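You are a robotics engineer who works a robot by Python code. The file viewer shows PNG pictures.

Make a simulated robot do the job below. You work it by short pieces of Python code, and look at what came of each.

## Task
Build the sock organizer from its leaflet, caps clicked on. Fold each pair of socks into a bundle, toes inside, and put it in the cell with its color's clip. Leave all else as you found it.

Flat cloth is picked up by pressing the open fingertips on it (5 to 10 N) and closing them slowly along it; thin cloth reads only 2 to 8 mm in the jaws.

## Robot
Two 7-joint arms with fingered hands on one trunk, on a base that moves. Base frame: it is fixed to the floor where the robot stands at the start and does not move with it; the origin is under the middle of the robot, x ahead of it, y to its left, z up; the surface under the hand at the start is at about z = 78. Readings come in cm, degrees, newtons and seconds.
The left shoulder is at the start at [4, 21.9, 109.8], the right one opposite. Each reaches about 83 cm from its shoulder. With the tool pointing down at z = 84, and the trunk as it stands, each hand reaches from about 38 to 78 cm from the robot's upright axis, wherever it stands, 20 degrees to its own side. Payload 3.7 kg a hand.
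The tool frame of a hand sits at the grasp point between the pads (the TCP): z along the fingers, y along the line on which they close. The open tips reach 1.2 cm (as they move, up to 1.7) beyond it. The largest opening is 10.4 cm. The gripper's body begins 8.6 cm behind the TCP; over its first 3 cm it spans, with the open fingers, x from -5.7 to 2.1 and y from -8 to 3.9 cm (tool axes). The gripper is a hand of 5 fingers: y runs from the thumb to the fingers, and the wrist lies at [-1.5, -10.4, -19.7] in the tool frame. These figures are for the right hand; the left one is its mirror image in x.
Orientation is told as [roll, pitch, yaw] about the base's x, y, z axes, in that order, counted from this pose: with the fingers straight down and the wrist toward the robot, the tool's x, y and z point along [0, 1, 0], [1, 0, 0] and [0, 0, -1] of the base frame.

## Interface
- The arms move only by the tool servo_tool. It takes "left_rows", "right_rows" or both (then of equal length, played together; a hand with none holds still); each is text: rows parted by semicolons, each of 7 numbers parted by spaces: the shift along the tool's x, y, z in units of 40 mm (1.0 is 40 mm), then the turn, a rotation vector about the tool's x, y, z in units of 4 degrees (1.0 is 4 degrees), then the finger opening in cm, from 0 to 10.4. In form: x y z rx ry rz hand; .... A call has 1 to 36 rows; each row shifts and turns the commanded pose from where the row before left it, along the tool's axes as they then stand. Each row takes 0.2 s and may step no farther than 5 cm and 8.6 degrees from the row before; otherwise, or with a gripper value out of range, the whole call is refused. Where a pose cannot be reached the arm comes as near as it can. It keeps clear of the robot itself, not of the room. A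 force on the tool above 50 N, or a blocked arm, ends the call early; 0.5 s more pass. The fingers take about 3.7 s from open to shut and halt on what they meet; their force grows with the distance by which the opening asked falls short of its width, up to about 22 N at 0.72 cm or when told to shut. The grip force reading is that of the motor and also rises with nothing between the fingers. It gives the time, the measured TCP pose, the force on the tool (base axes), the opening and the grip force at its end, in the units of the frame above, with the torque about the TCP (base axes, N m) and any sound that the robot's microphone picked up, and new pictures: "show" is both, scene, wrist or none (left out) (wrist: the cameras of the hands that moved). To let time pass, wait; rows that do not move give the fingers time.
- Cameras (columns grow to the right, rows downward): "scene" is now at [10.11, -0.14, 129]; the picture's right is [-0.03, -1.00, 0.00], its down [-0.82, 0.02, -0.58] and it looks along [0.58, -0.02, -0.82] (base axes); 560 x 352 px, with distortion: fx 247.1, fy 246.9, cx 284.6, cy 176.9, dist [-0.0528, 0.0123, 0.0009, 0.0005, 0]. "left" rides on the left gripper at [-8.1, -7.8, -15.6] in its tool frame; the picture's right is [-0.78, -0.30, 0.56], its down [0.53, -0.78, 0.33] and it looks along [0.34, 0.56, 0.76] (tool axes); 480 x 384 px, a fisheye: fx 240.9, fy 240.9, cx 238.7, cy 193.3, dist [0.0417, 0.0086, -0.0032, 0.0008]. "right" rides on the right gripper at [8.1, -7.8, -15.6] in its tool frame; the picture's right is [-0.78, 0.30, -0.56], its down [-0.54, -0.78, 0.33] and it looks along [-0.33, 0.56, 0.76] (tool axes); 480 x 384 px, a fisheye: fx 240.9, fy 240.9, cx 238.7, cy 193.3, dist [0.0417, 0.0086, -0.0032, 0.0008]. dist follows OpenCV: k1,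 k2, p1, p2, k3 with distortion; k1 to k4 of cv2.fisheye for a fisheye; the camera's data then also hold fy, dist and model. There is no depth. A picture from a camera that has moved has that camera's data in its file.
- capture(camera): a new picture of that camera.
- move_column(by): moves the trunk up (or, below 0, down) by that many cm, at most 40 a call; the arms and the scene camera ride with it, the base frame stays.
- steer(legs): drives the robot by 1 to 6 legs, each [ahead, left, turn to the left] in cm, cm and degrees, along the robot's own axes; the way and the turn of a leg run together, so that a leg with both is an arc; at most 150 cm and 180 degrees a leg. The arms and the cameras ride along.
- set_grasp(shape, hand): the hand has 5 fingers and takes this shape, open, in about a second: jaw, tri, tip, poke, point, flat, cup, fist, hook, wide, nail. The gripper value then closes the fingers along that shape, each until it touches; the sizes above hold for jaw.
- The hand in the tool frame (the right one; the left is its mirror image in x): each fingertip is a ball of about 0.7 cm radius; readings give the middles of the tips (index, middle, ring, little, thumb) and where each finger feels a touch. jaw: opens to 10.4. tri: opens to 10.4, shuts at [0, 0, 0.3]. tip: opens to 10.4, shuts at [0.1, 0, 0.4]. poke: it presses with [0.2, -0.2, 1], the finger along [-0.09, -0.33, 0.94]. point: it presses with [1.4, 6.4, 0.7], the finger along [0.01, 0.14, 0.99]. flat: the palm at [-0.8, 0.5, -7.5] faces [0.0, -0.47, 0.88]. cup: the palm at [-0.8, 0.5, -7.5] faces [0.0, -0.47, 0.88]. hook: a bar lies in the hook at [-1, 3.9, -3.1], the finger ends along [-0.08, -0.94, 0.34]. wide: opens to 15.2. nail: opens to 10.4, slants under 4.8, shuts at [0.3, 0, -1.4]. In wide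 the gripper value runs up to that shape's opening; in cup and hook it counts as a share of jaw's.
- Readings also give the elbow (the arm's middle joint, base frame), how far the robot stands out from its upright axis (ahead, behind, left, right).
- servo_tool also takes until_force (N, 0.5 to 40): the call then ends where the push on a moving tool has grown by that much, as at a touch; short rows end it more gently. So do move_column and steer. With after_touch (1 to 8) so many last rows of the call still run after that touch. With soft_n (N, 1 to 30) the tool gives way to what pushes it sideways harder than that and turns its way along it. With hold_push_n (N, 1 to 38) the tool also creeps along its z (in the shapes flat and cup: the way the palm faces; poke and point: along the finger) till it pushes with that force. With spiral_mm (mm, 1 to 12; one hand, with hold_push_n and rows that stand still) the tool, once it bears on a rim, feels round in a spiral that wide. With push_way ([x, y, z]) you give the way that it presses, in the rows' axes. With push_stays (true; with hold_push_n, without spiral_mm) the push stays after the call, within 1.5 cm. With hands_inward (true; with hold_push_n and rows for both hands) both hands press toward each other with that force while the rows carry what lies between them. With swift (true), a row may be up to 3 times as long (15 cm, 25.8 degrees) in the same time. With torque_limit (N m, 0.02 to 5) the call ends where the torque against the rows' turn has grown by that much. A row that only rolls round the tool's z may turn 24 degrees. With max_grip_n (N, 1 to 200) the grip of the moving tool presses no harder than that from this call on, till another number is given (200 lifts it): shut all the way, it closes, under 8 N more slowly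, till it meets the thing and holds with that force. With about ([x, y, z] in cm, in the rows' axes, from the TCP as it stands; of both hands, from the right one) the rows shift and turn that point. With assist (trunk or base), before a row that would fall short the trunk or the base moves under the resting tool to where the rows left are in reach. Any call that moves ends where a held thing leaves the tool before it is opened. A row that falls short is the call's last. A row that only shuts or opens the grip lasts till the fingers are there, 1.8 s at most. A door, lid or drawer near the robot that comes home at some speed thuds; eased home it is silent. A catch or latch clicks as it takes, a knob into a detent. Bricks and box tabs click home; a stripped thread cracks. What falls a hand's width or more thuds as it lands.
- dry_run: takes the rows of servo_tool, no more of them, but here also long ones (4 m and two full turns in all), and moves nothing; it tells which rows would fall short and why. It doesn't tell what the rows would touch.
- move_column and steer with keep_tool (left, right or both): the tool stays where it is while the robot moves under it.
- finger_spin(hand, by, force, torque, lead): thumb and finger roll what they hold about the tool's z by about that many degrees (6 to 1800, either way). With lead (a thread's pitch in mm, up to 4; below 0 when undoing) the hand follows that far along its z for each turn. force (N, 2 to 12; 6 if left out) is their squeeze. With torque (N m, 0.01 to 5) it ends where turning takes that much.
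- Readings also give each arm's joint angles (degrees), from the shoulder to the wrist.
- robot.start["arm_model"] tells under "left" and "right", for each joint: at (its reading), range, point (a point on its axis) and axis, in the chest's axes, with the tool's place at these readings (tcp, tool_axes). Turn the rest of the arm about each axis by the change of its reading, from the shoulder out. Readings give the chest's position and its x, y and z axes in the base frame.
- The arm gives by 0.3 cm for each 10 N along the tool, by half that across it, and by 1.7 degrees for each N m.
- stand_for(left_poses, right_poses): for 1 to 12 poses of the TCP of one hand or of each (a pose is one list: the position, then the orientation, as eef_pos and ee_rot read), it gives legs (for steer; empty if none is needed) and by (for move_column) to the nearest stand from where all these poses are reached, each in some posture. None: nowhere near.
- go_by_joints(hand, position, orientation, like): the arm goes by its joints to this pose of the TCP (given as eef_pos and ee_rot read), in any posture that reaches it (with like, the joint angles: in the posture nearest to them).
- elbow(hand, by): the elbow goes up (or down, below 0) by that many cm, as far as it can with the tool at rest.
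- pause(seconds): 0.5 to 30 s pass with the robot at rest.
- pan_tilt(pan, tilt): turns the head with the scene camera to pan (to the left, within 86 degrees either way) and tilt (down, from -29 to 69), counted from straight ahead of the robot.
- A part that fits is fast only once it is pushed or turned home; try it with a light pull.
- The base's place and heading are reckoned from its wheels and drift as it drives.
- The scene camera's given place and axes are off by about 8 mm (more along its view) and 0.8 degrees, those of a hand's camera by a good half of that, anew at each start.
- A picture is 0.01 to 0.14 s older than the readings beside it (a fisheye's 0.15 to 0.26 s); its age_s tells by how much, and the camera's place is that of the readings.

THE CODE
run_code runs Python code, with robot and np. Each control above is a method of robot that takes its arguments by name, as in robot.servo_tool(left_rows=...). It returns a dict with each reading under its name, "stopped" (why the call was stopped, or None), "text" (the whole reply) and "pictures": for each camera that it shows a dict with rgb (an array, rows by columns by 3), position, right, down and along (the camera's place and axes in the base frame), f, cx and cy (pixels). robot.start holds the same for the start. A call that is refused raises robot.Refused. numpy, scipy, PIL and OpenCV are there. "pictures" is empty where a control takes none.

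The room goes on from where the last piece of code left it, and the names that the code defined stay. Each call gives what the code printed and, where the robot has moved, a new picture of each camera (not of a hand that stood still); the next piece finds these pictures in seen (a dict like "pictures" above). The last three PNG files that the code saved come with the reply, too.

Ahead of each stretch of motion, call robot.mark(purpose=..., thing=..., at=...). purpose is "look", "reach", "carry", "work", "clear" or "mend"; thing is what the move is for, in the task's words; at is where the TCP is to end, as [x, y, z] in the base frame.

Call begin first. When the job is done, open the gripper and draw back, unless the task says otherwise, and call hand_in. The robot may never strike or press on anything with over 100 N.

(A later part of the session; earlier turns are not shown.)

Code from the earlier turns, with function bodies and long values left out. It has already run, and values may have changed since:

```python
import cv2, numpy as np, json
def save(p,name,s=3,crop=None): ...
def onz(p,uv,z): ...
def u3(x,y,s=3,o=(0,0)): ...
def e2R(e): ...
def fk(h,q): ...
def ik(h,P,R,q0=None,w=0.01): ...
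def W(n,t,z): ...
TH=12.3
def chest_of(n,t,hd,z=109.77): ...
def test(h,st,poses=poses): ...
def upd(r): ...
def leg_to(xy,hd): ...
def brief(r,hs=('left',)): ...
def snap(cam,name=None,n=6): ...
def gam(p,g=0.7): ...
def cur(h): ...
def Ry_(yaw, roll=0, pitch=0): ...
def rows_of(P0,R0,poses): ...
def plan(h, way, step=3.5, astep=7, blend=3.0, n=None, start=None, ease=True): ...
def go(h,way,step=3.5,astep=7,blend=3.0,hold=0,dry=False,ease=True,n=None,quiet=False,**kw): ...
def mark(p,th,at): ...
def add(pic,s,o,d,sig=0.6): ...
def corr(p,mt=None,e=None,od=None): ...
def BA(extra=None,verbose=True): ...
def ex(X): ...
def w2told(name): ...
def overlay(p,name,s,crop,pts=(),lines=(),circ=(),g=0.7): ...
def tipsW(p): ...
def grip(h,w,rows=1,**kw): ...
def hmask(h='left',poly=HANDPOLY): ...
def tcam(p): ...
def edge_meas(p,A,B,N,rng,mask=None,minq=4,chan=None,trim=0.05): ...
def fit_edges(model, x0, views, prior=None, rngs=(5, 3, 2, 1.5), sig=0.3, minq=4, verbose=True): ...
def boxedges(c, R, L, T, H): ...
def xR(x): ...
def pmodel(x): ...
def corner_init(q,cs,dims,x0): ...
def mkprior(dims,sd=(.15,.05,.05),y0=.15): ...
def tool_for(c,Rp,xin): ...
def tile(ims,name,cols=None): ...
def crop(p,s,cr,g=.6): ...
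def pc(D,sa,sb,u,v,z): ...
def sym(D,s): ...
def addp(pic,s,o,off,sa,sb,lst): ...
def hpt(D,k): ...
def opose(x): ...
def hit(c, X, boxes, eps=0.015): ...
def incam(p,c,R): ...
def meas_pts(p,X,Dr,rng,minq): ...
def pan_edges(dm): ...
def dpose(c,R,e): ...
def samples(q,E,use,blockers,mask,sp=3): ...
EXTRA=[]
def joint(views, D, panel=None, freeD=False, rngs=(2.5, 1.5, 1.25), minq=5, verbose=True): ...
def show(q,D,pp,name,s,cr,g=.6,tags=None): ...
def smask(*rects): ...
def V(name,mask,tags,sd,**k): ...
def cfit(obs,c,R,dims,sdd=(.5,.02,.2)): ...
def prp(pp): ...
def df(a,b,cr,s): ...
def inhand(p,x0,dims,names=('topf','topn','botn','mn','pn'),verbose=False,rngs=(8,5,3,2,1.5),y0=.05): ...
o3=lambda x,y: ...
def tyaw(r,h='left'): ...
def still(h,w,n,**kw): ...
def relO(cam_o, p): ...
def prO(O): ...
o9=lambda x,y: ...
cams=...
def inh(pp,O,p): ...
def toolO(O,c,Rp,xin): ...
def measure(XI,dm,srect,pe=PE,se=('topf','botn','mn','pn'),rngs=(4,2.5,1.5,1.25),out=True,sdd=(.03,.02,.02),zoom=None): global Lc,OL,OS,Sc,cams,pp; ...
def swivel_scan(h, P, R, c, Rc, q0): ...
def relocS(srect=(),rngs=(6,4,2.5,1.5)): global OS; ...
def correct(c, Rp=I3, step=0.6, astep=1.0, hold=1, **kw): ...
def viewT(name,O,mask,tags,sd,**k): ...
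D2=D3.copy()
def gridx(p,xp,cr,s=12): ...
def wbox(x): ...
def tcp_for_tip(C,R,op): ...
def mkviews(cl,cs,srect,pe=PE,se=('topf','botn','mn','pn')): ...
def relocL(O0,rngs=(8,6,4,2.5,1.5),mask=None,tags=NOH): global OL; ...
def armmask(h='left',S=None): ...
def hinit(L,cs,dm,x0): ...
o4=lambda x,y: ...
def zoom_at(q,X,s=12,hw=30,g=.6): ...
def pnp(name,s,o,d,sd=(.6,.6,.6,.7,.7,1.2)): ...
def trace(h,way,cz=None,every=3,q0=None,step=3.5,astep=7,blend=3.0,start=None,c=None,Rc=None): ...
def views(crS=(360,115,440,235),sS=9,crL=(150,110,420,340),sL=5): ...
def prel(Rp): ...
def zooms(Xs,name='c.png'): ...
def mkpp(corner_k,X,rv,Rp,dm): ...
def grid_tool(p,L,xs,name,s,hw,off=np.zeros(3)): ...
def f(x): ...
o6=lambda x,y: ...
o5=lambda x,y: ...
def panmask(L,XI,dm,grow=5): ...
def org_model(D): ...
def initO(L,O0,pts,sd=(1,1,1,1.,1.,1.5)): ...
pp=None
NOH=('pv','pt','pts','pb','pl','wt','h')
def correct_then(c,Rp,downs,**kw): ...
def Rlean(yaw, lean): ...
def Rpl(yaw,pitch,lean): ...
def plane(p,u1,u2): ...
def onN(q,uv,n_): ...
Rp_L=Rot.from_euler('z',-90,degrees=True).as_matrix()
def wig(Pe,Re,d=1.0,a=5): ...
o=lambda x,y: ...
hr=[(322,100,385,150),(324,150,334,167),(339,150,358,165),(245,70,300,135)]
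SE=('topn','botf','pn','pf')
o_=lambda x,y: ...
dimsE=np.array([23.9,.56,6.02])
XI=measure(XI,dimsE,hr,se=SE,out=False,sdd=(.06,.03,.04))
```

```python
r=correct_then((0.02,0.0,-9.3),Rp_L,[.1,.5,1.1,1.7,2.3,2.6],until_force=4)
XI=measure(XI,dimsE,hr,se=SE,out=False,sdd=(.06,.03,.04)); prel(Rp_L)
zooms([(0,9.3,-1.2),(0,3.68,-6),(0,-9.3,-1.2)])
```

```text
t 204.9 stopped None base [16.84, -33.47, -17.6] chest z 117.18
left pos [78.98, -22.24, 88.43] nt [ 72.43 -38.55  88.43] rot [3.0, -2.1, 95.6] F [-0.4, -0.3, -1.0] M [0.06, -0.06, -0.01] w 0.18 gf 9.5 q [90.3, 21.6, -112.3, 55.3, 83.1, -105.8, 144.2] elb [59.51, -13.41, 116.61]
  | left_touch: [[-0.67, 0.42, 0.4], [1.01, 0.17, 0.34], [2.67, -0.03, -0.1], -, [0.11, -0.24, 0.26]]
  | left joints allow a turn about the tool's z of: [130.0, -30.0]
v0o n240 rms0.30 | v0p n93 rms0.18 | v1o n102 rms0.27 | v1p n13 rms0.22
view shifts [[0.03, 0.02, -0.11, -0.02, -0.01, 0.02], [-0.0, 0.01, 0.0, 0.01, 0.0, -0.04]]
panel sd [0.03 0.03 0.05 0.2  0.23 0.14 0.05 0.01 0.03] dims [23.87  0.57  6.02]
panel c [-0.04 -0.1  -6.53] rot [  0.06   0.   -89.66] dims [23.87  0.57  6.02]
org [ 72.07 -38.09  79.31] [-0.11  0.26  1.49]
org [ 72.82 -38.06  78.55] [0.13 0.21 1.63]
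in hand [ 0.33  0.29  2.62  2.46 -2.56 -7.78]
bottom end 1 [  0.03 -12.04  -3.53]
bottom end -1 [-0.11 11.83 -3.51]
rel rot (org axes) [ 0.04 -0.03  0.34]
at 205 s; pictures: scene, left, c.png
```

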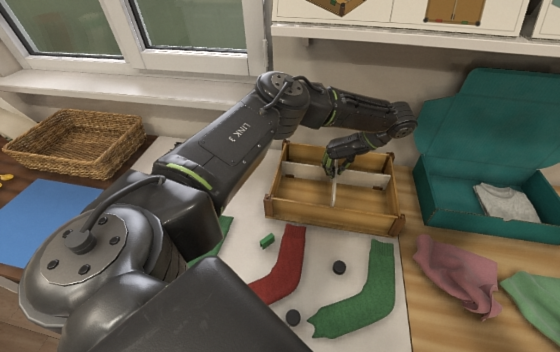

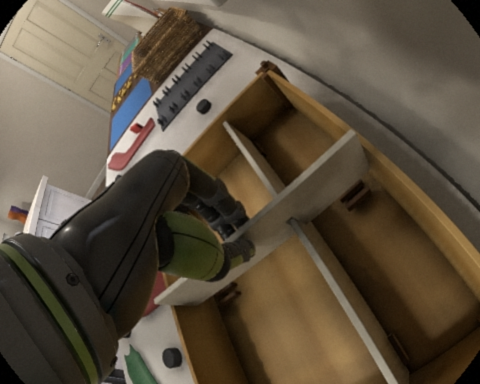

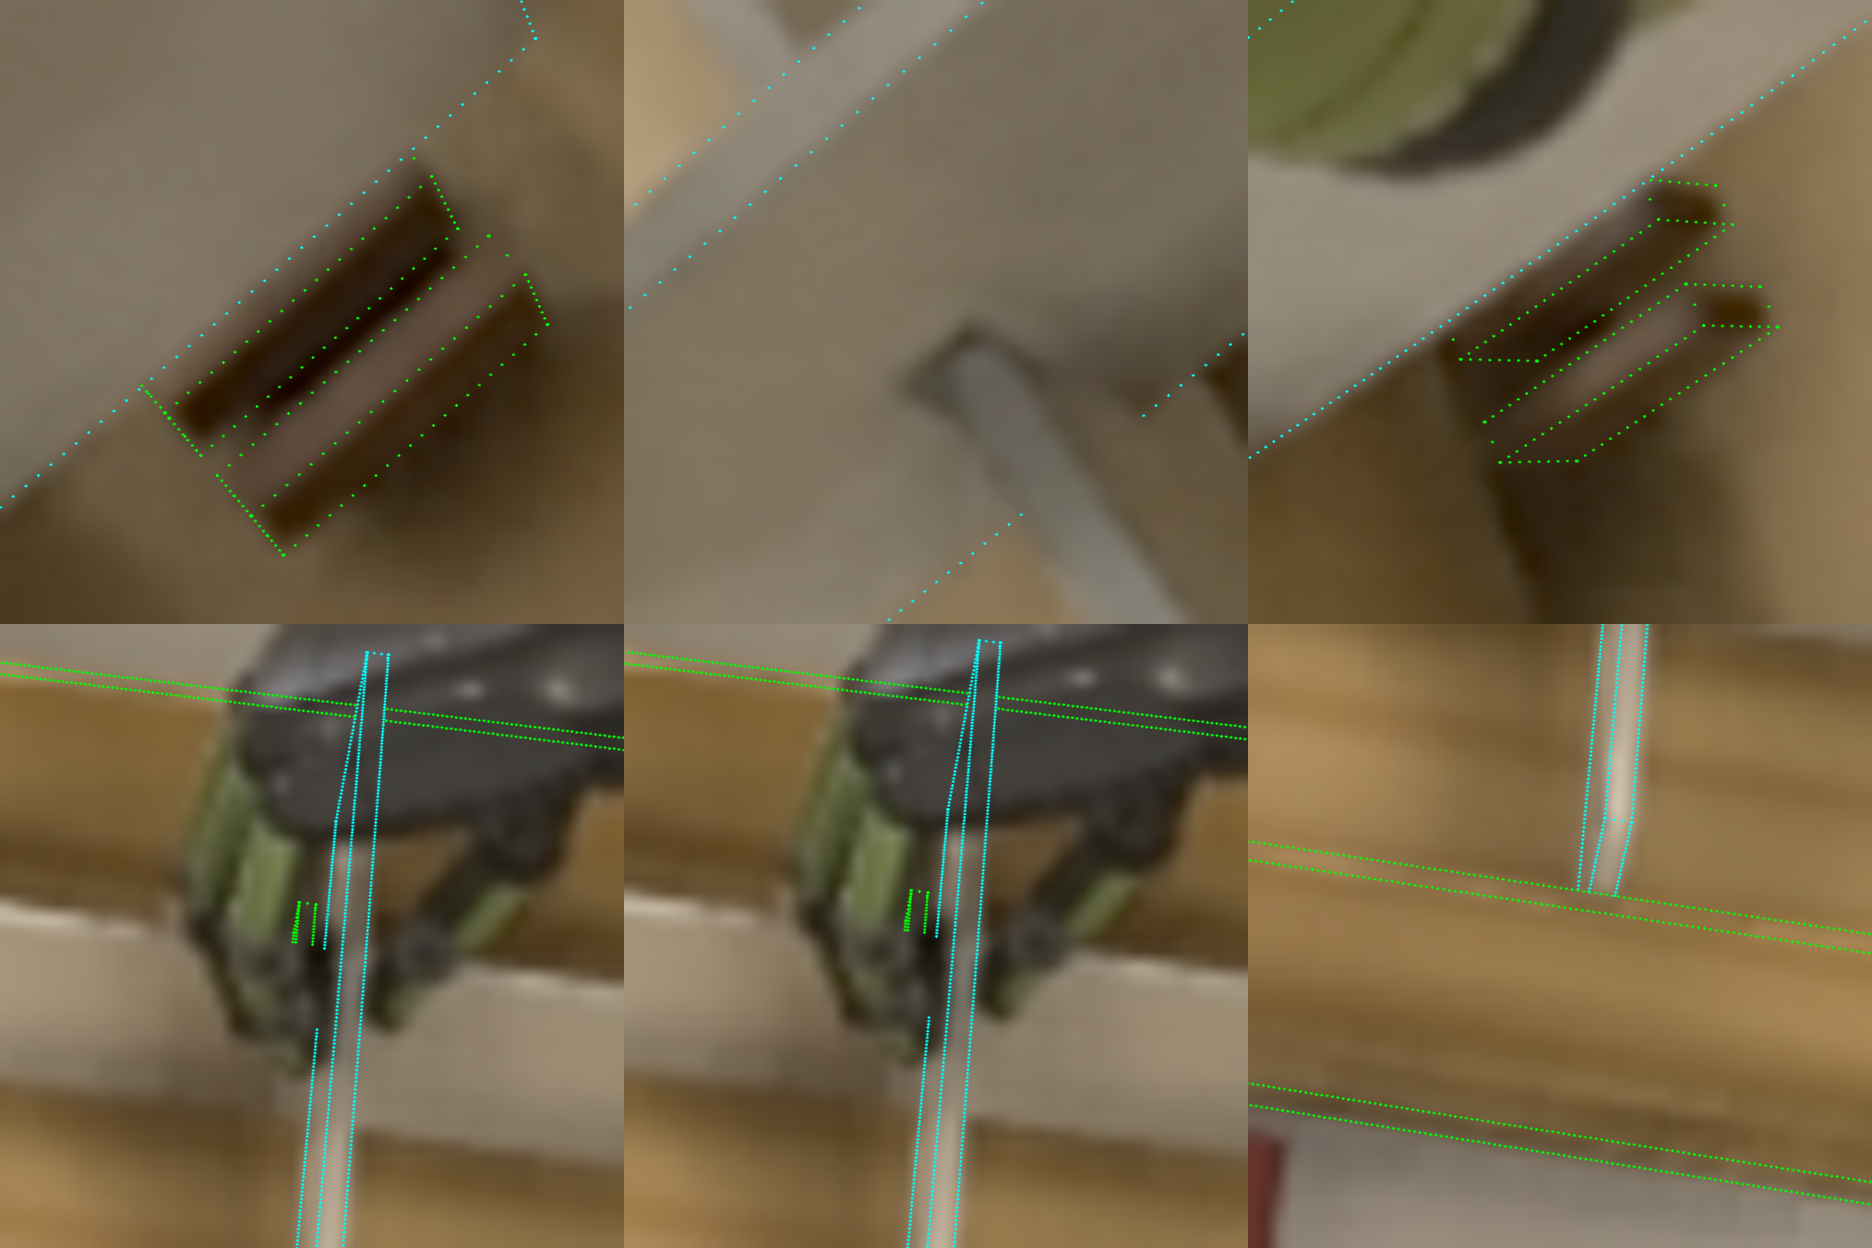

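```python
r=correct_then((0.03,-0.02,-6.5),Rp_L,[.15,.55,1.1,1.7,2.0],until_force=4)
XI=measure(XI,dimsE,hr,se=SE,out=False,sdd=(.06,.03,.04)); prel(Rp_L)
zooms([(0,9.3,-1.2),(0,3.68,-6),(0,-9.3,-1.2)])
```

```text
t 206.5 stopped None base [16.84, -33.47, -17.6] chest z 117.27
left pos [79.03, -22.11, 86.42] nt [ 72.51 -38.44  86.42] rot [2.9, -2.2, 95.9] F [-0.3, -0.3, -0.9] M [0.05, -0.05, 0.0] w 0.18 gf 10.3 q [88.5, 20.4, -114.1, 53.1, 83.7, -103.3, 144.4] elb [59.4, -14.01, 115.69]
  | left_touch: [[-0.73, 0.37, 0.4], [1.01, 0.23, 0.35], [2.68, -0.05, -0.1], -, [0.13, -0.25, 0.27]]
  | left joints allow a turn about the tool's z of: [130.0, -30.0]
v0o n203 rms0.30 | v0p n87 rms0.30 | v1o n92 rms0.24 | v1p n6 rms0.29
view shifts [[0.44, 0.04, 0.31, 0.3, -0.65, 0.11], [-0.0, 0.0, 0.05, 0.05, -0.03, -0.01]]
panel sd [0.03 0.04 0.06 0.28 0.26 0.16 0.05 0.01 0.04] dims [23.89  0.57  5.99]
panel c [-0.42 -0.09 -4.83] rot [ -0.93   0.12 -90.18] dims [23.89  0.57  5.99]
org [ 72.1  -37.65  79.  ] [-0.76  0.56  1.38]
org [ 72.82 -38.06  78.5 ] [0.1  0.26 1.63]
in hand [ 0.35  0.27  2.62  2.49 -2.7  -7.9 ]
bottom end 1 [ -0.43 -12.01  -1.73]
bottom end -1 [-0.35 11.88 -1.94]
rel rot (org axes) [-0.51  0.67 -0.18]
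at 206 s; pictures: scene, left, c.png
```

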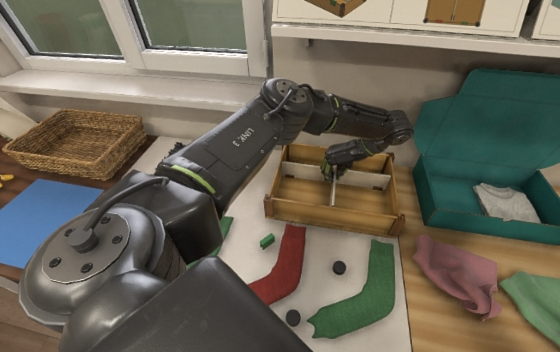

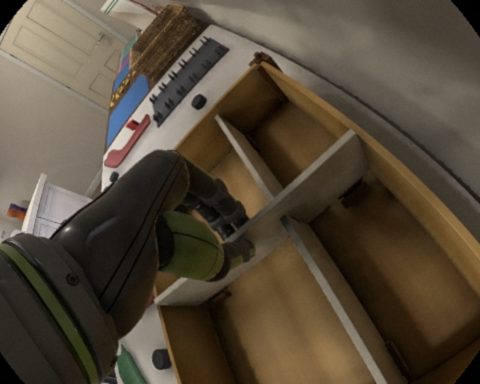

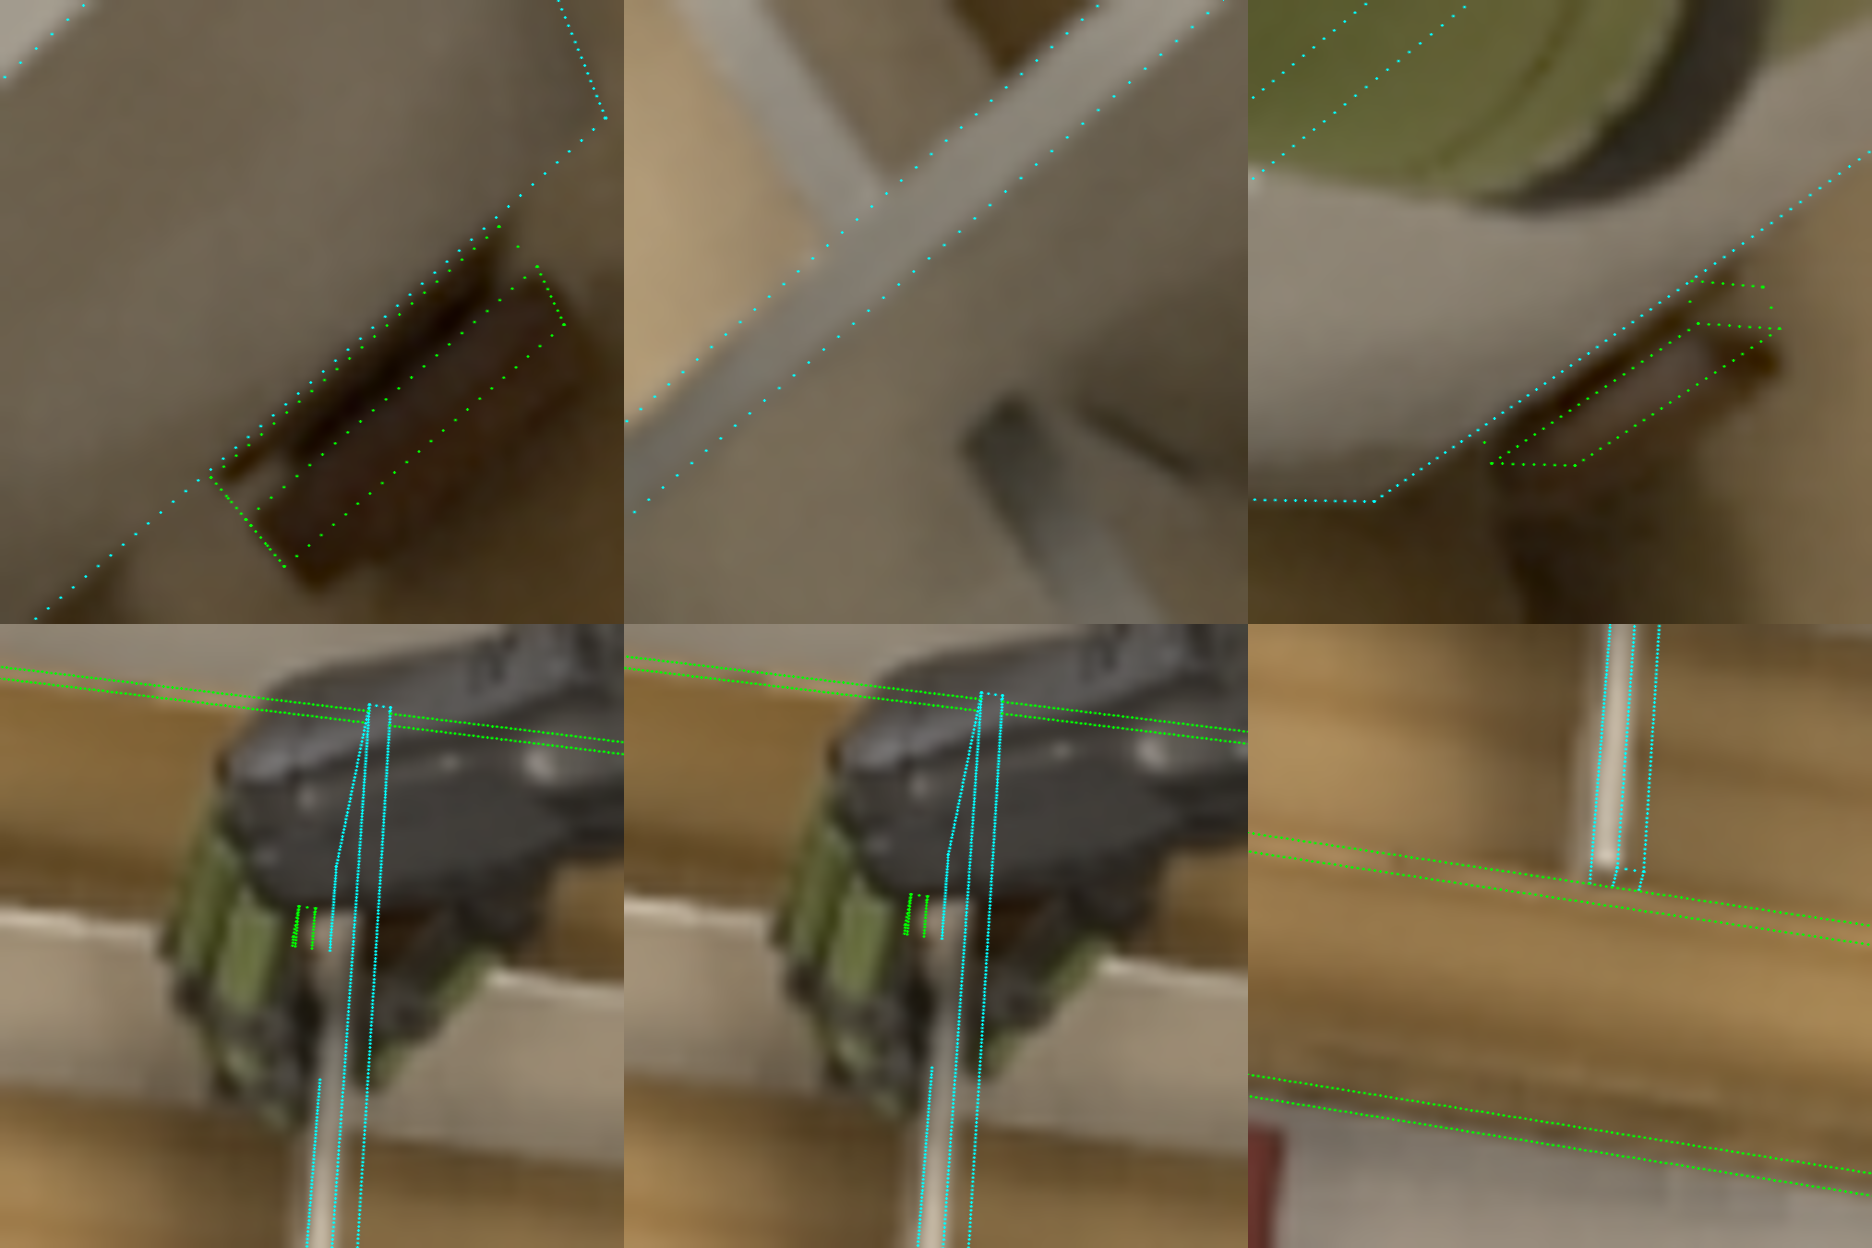

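```python
OL=(W(72.07,-38.09,79.31),e2R([-0.11,0.26,1.49+TH]))
NOH_=NOH; NOH=('pv','pt','pts','wt')
XI=measure(XI,dimsE,hr,se=SE,out=False,sdd=(.06,.03,.04),rngs=(2.5,1.5,1.25)); prel(Rp_L)
NOH=NOH_
zooms([(0,9.3,-1.2),(0,3.68,-6),(0,-9.3,-1.2)]); show(cams[0],D2,pp,'a.png',4,(140,40,480,384));
```

```text
v0o n138 rms0.36 | v0p n94 rms0.27 | v1o n93 rms0.23 | v1p n6 rms0.21
view shifts [[0.05, 0.01, 0.26, 0.25, 0.01, 0.02], [0.01, -0.01, 0.01, 0.05, -0.03, 0.01]]
panel sd [0.03 0.04 0.06 0.21 0.27 0.16 0.06 0.01 0.04] dims [23.91  0.58  6.03]
panel c [ 0.05 -0.06 -4.73] rot [ -0.28  -0.02 -90.26] dims [23.91  0.58  6.03]
org [ 72.08 -38.04  79.05] [-0.1   0.51  1.47]
org [ 72.81 -38.05  78.49] [0.07 0.31 1.63]
in hand [ 0.36  0.3   2.67  2.36 -2.42 -8.07]
bottom end 1 [  0.   -12.    -1.68]
bottom end -1 [ 0.11 11.91 -1.76]
rel rot (org axes) [-0.19  0.17 -0.26]
at 206 s; pictures: c.png, a.png
```

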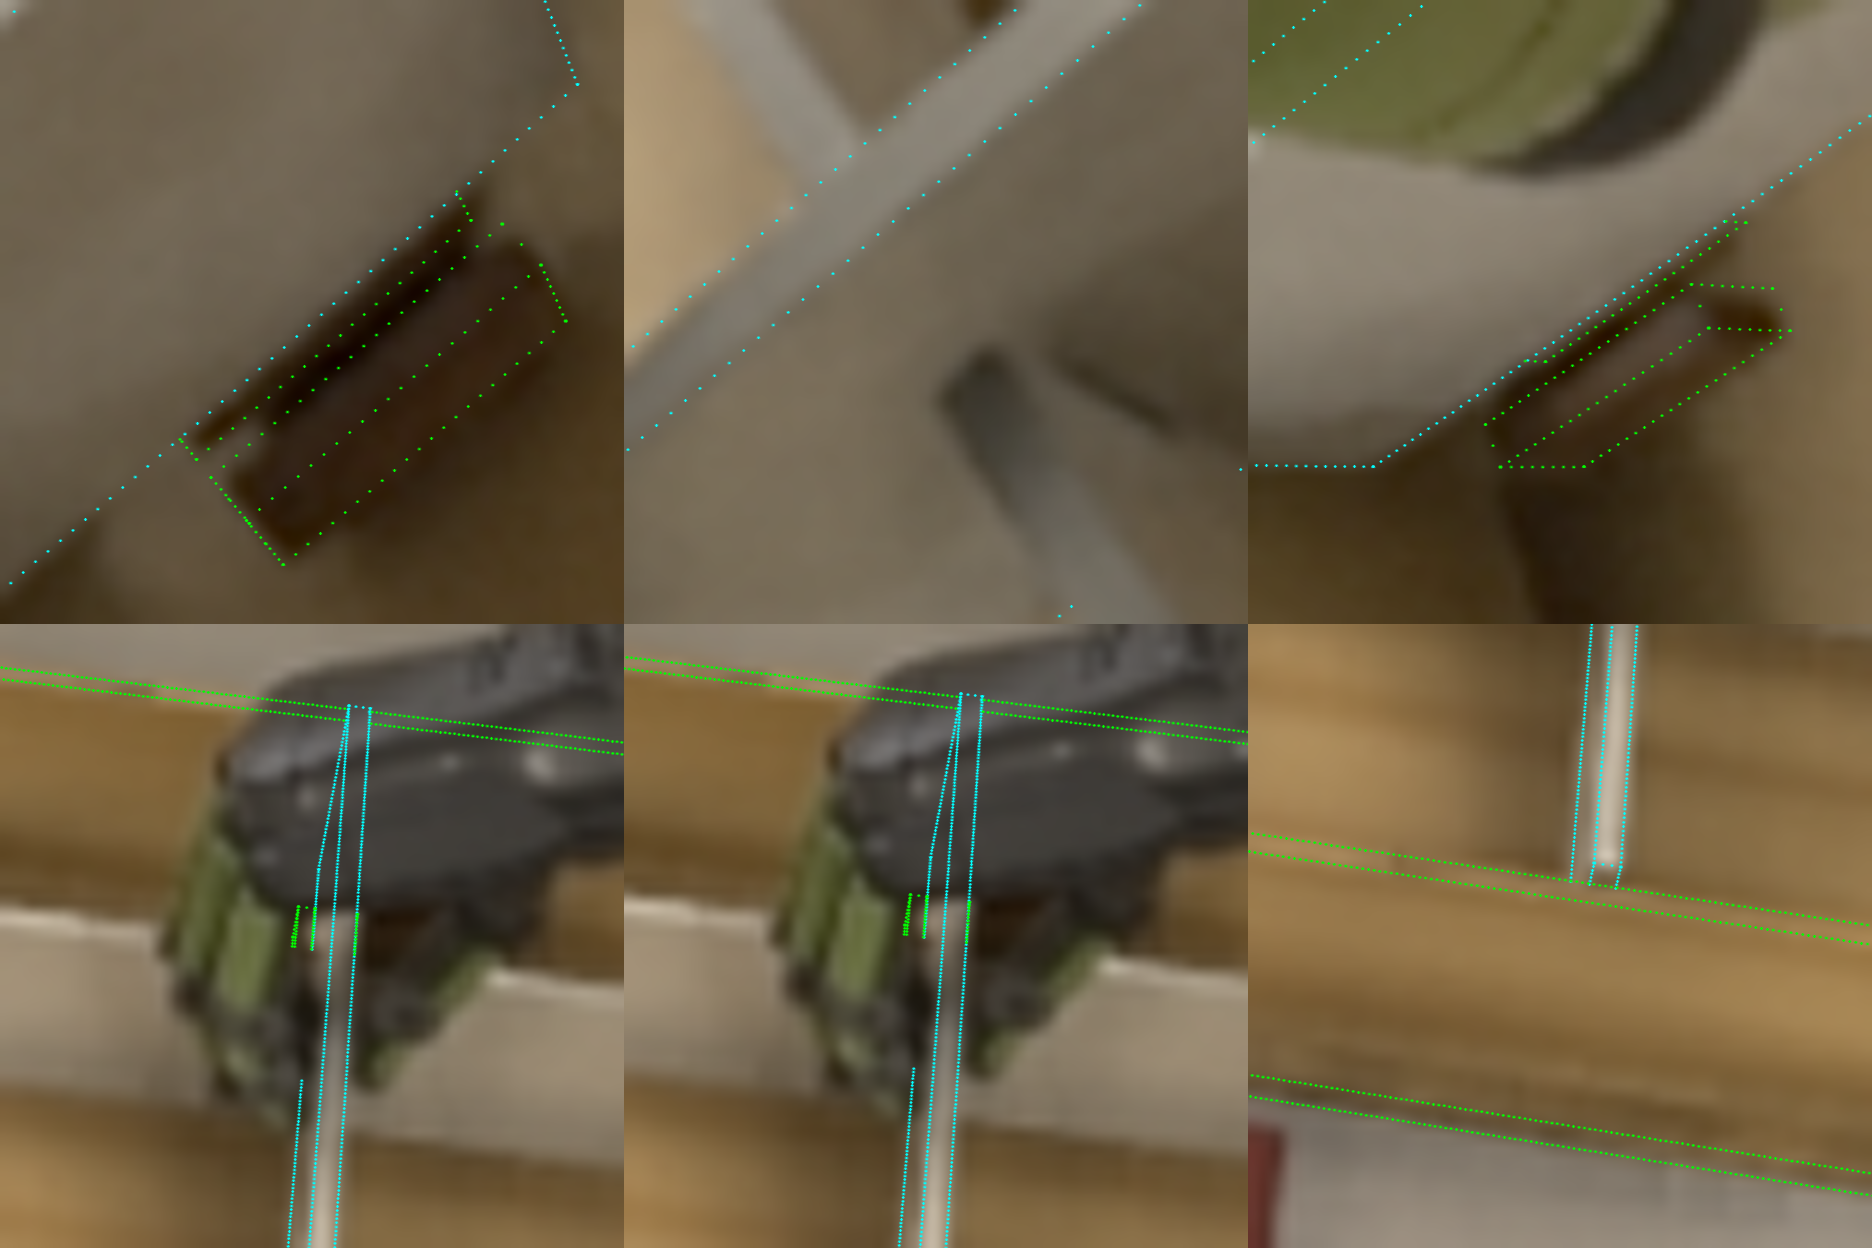

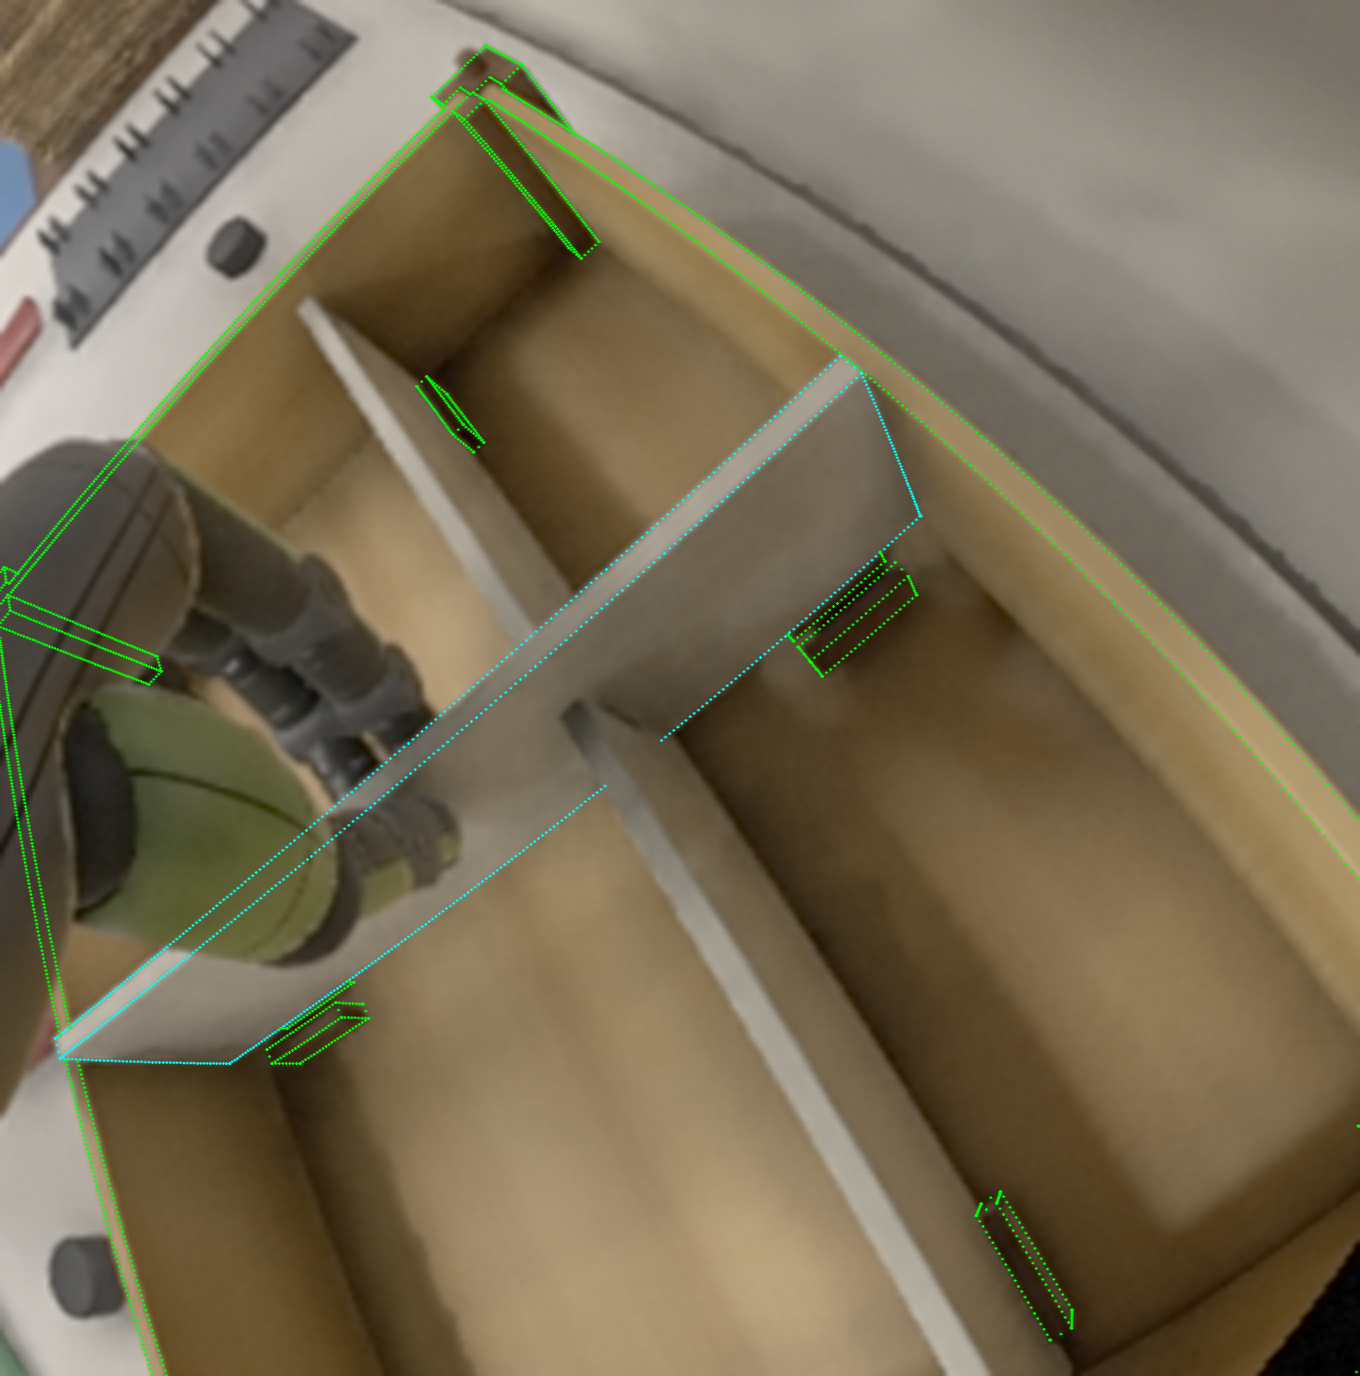

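```python
P,R=cur('left'); ea=OL[1][:,0]; eb=OL[1][:,1]; ez=OL[1][:,2]
d=-.06*ea
ps=[(P+d+z*ez,R,0) for z in (.1,.3,.55,.9,1.3,1.65,1.9,2.1)]
r=upd(robot.servo_tool(left_rows=rows_of(P,R,ps),until_force=5)); brief(r)
NOH=('pv','pt','pts','wt')
XI=measure(XI,dimsE,hr,se=SE,out=False,sdd=(.06,.03,.04),rngs=(2.5,1.5,1.25)); prel(Rp_L)
NOH=NOH_
zooms([(0,9.3,-1.2),(0,3.68,-6),(0,-9.3,-1.2)])
```

```text
t 208.6 stopped stopped in row 8 (left hand): the force on the tool changed by as much as was asked; the commanded pose now lies on the row's line, as far along as the tool got base [16.84, -33.47, -17.6] chest z 117.27
left pos [79.06, -22.18, 84.95] nt [ 72.52 -38.51  84.95] rot [2.8, -2.2, 95.9] F [-0.3, -0.3, 1.4] M [0.07, -0.06, -0.04] w 0.22 gf 10.4 q [86.6, 19.5, -113.8, 51.2, 82.8, -102.2, 144.1] elb [59.3, -14.41, 114.71]
  | left_touch: [[-0.75, 0.41, 0.38], [1.01, 0.23, 0.25], [2.72, -0.03, -0.1], -, [0.18, -0.33, 0.17]]
  | left joints allow a turn about the tool's z of: [130.0, -20.0]
  | stopped in row 8 (left hand): the force on the tool changed by as much as was asked; the commanded pose now lies on the row's line, as far along as the tool got
v0o n135 rms0.42 | v0p n52 rms0.18 | v1o n87 rms0.24 | v1p n5 rms0.15
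view shifts [[0.39, 0.12, -0.07, -0.35, -0.05, 0.04], [0.01, -0.02, -0.03, 0.06, 0.02, -0.0]]
panel sd [0.04 0.05 0.08 0.5  0.38 0.25 0.06 0.01 0.04] dims [23.9   0.59  6.02]
panel c [-0.1   0.11 -2.8 ] rot [ -0.86   0.2  -89.9 ] dims [23.9   0.59  6.02]
org [ 72.18 -37.65  79.12] [-0.15  0.16  1.43]
org [ 72.79 -38.04  78.52] [0.08 0.37 1.63]
in hand [ 0.15  0.63  3.08  1.84 -2.86 -7.7 ]
bottom end 1 [ -0.04 -11.82   0.3 ]
bottom end -1 [-0.08 12.08  0.13]
rel rot (org axes) [-0.42  0.68  0.1 ]
at 209 s; pictures: scene, left, c.png
```

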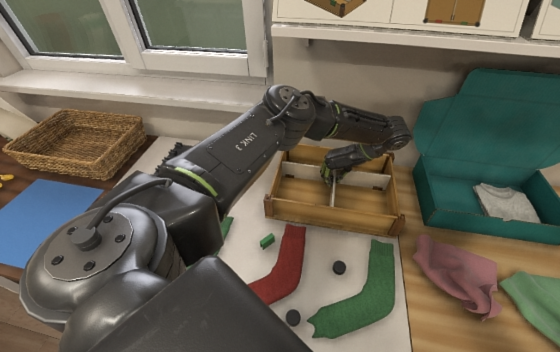

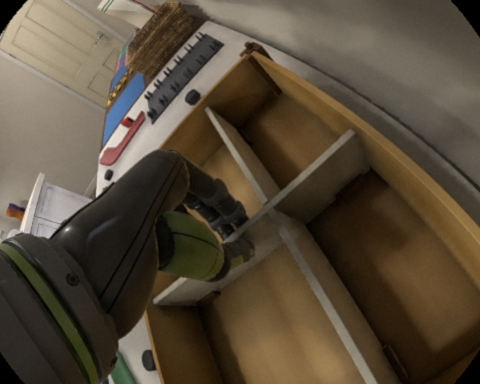

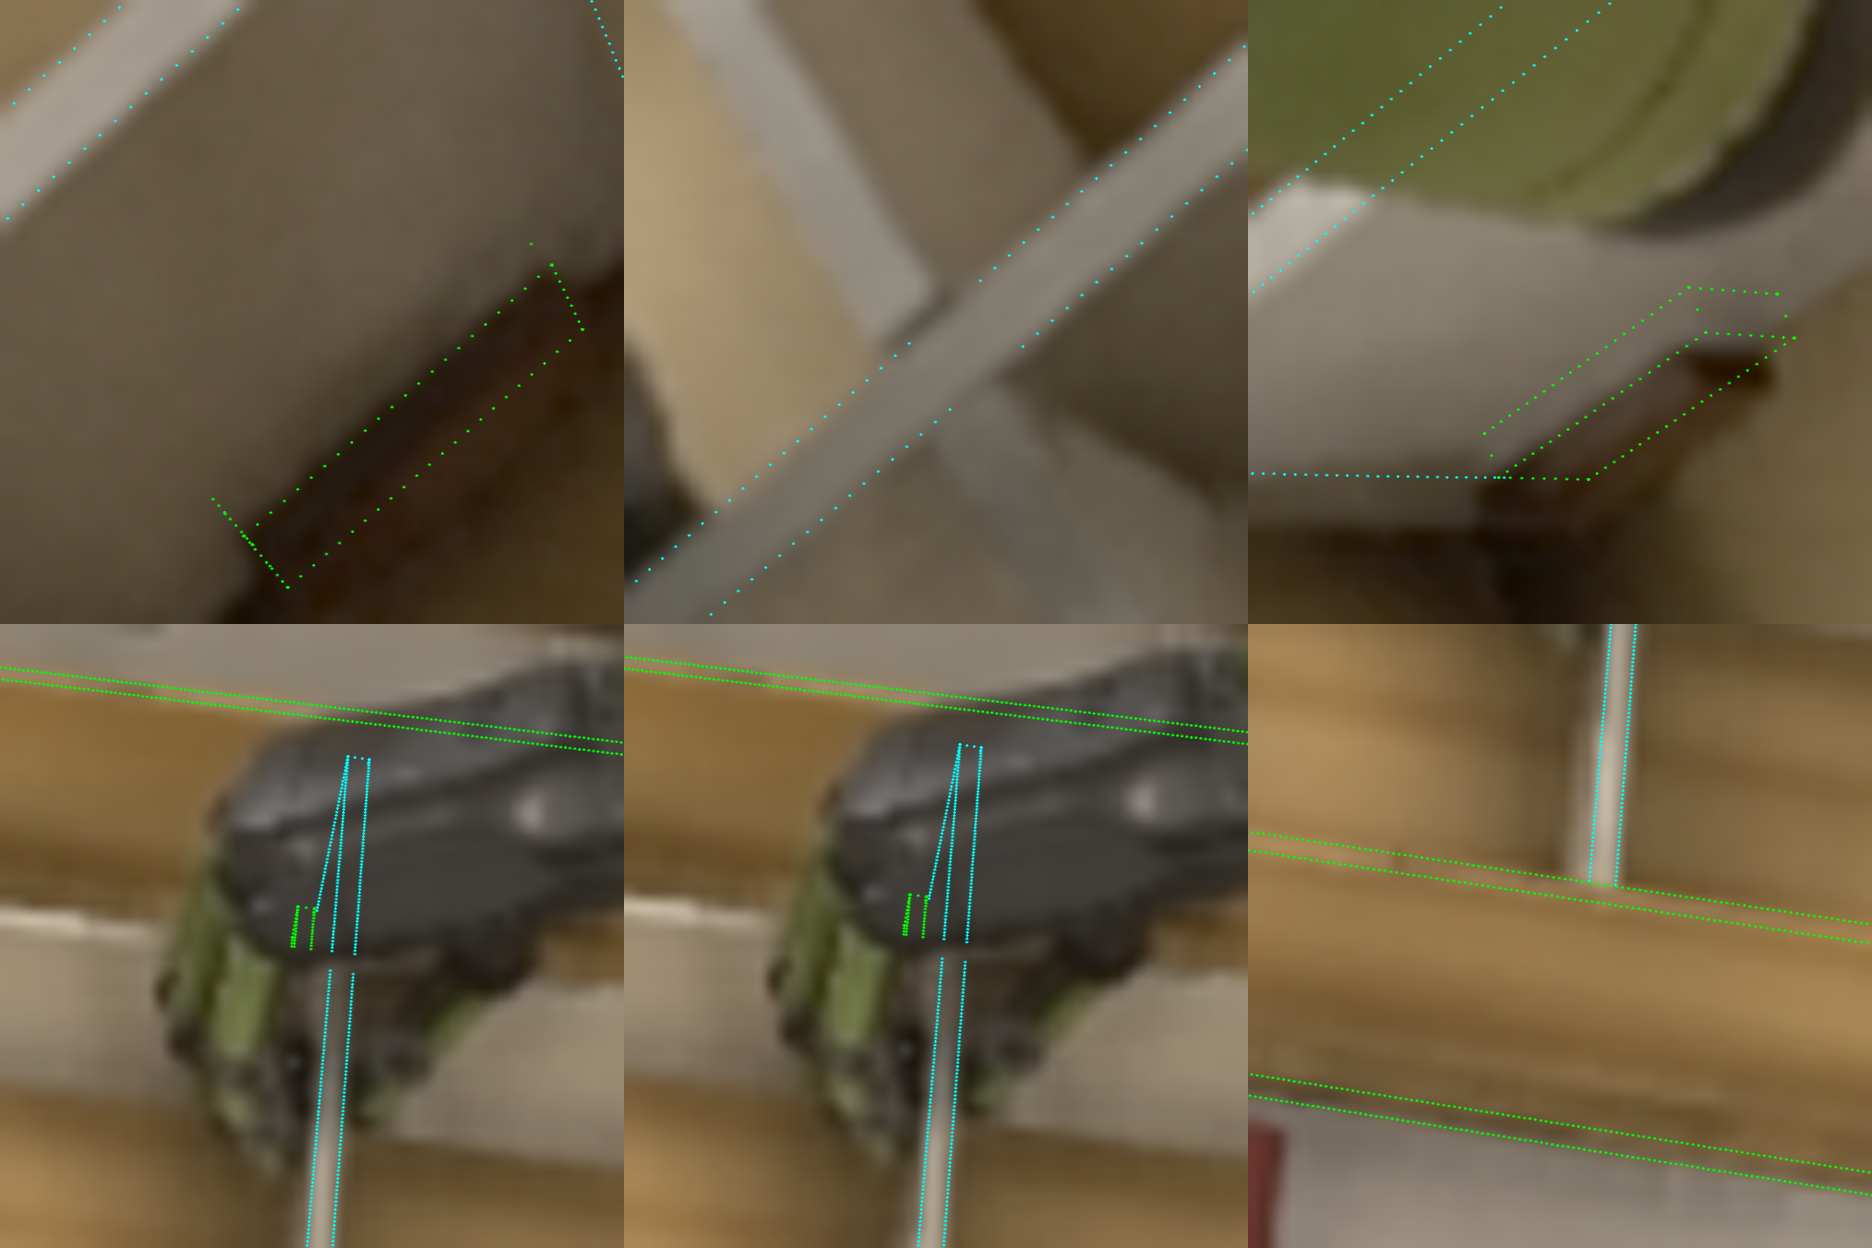

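```python
EXTRA.append(np.array([[-.27,-11.95,-5.97],[.27,11.95,0]]))
OL=(W(72.08,-38.06,79.15),e2R([-0.1,0.35,1.48+TH]))
P,R=cur('left')
mark('clear','short divider',P+[0,0,7])
grip('left',2.0,1)
r=go('left',[(P+[0,0,3],R),(W(70.5,-35,92.5),Ry_(70))],step=2.5,hold=0)
L=snap('left','L37'); S=snap('scene','S37'); save(gam(L,.7),'a.png',3); save(gam(S,.9),'b.png',7,(245,90,430,240))
```

```text
t 209.8 stopped None base [16.84, -33.47, -17.6] chest z 117.27
left pos [79.06, -22.18, 84.84] nt [ 72.52 -38.51  84.84] rot [2.8, -2.2, 95.9] F [-0.5, -0.3, -0.3] M [0.08, -0.07, -0.02] w 1.87 gf 0.1 q [86.6, 19.6, -113.8, 51.2, 82.8, -102.1, 144.1] elb [59.3, -14.41, 114.71]
  | left_mean force: [-0.4, -0.19, 0.57]
  | right_mean force: [-0.07, 0.06, 0.01]
  | left joints allow a turn about the tool's z of: [130.0, -20.0]
  tips [[-0.57, 1.67, 0.46], [0.98, 1.69, 0.39], [2.73, 1.69, -0.01], [4.19, 2.02, -1.26], [0.02, -1.83, 0.22]]
t 211.4 stopped None base [16.84, -33.47, -17.6] chest z 117.58
left pos [76.31, -19.18, 92.56] nt [ 70.47 -35.    92.56] rot [0.1, 0.1, 82.2] F [-0.4, -0.4, 0.0] M [0.07, -0.06, -0.01] w 1.94 gf 0.1 q [98.6, 36.0, -113.4, 83.3, 78.2, -103.2, 145.0] elb [58.22, -5.39, 120.89]
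  | left joints allow a turn about the tool's z of: [280.0, -50.0]
at 211 s; pictures: scene, left, a.png, b.png
```

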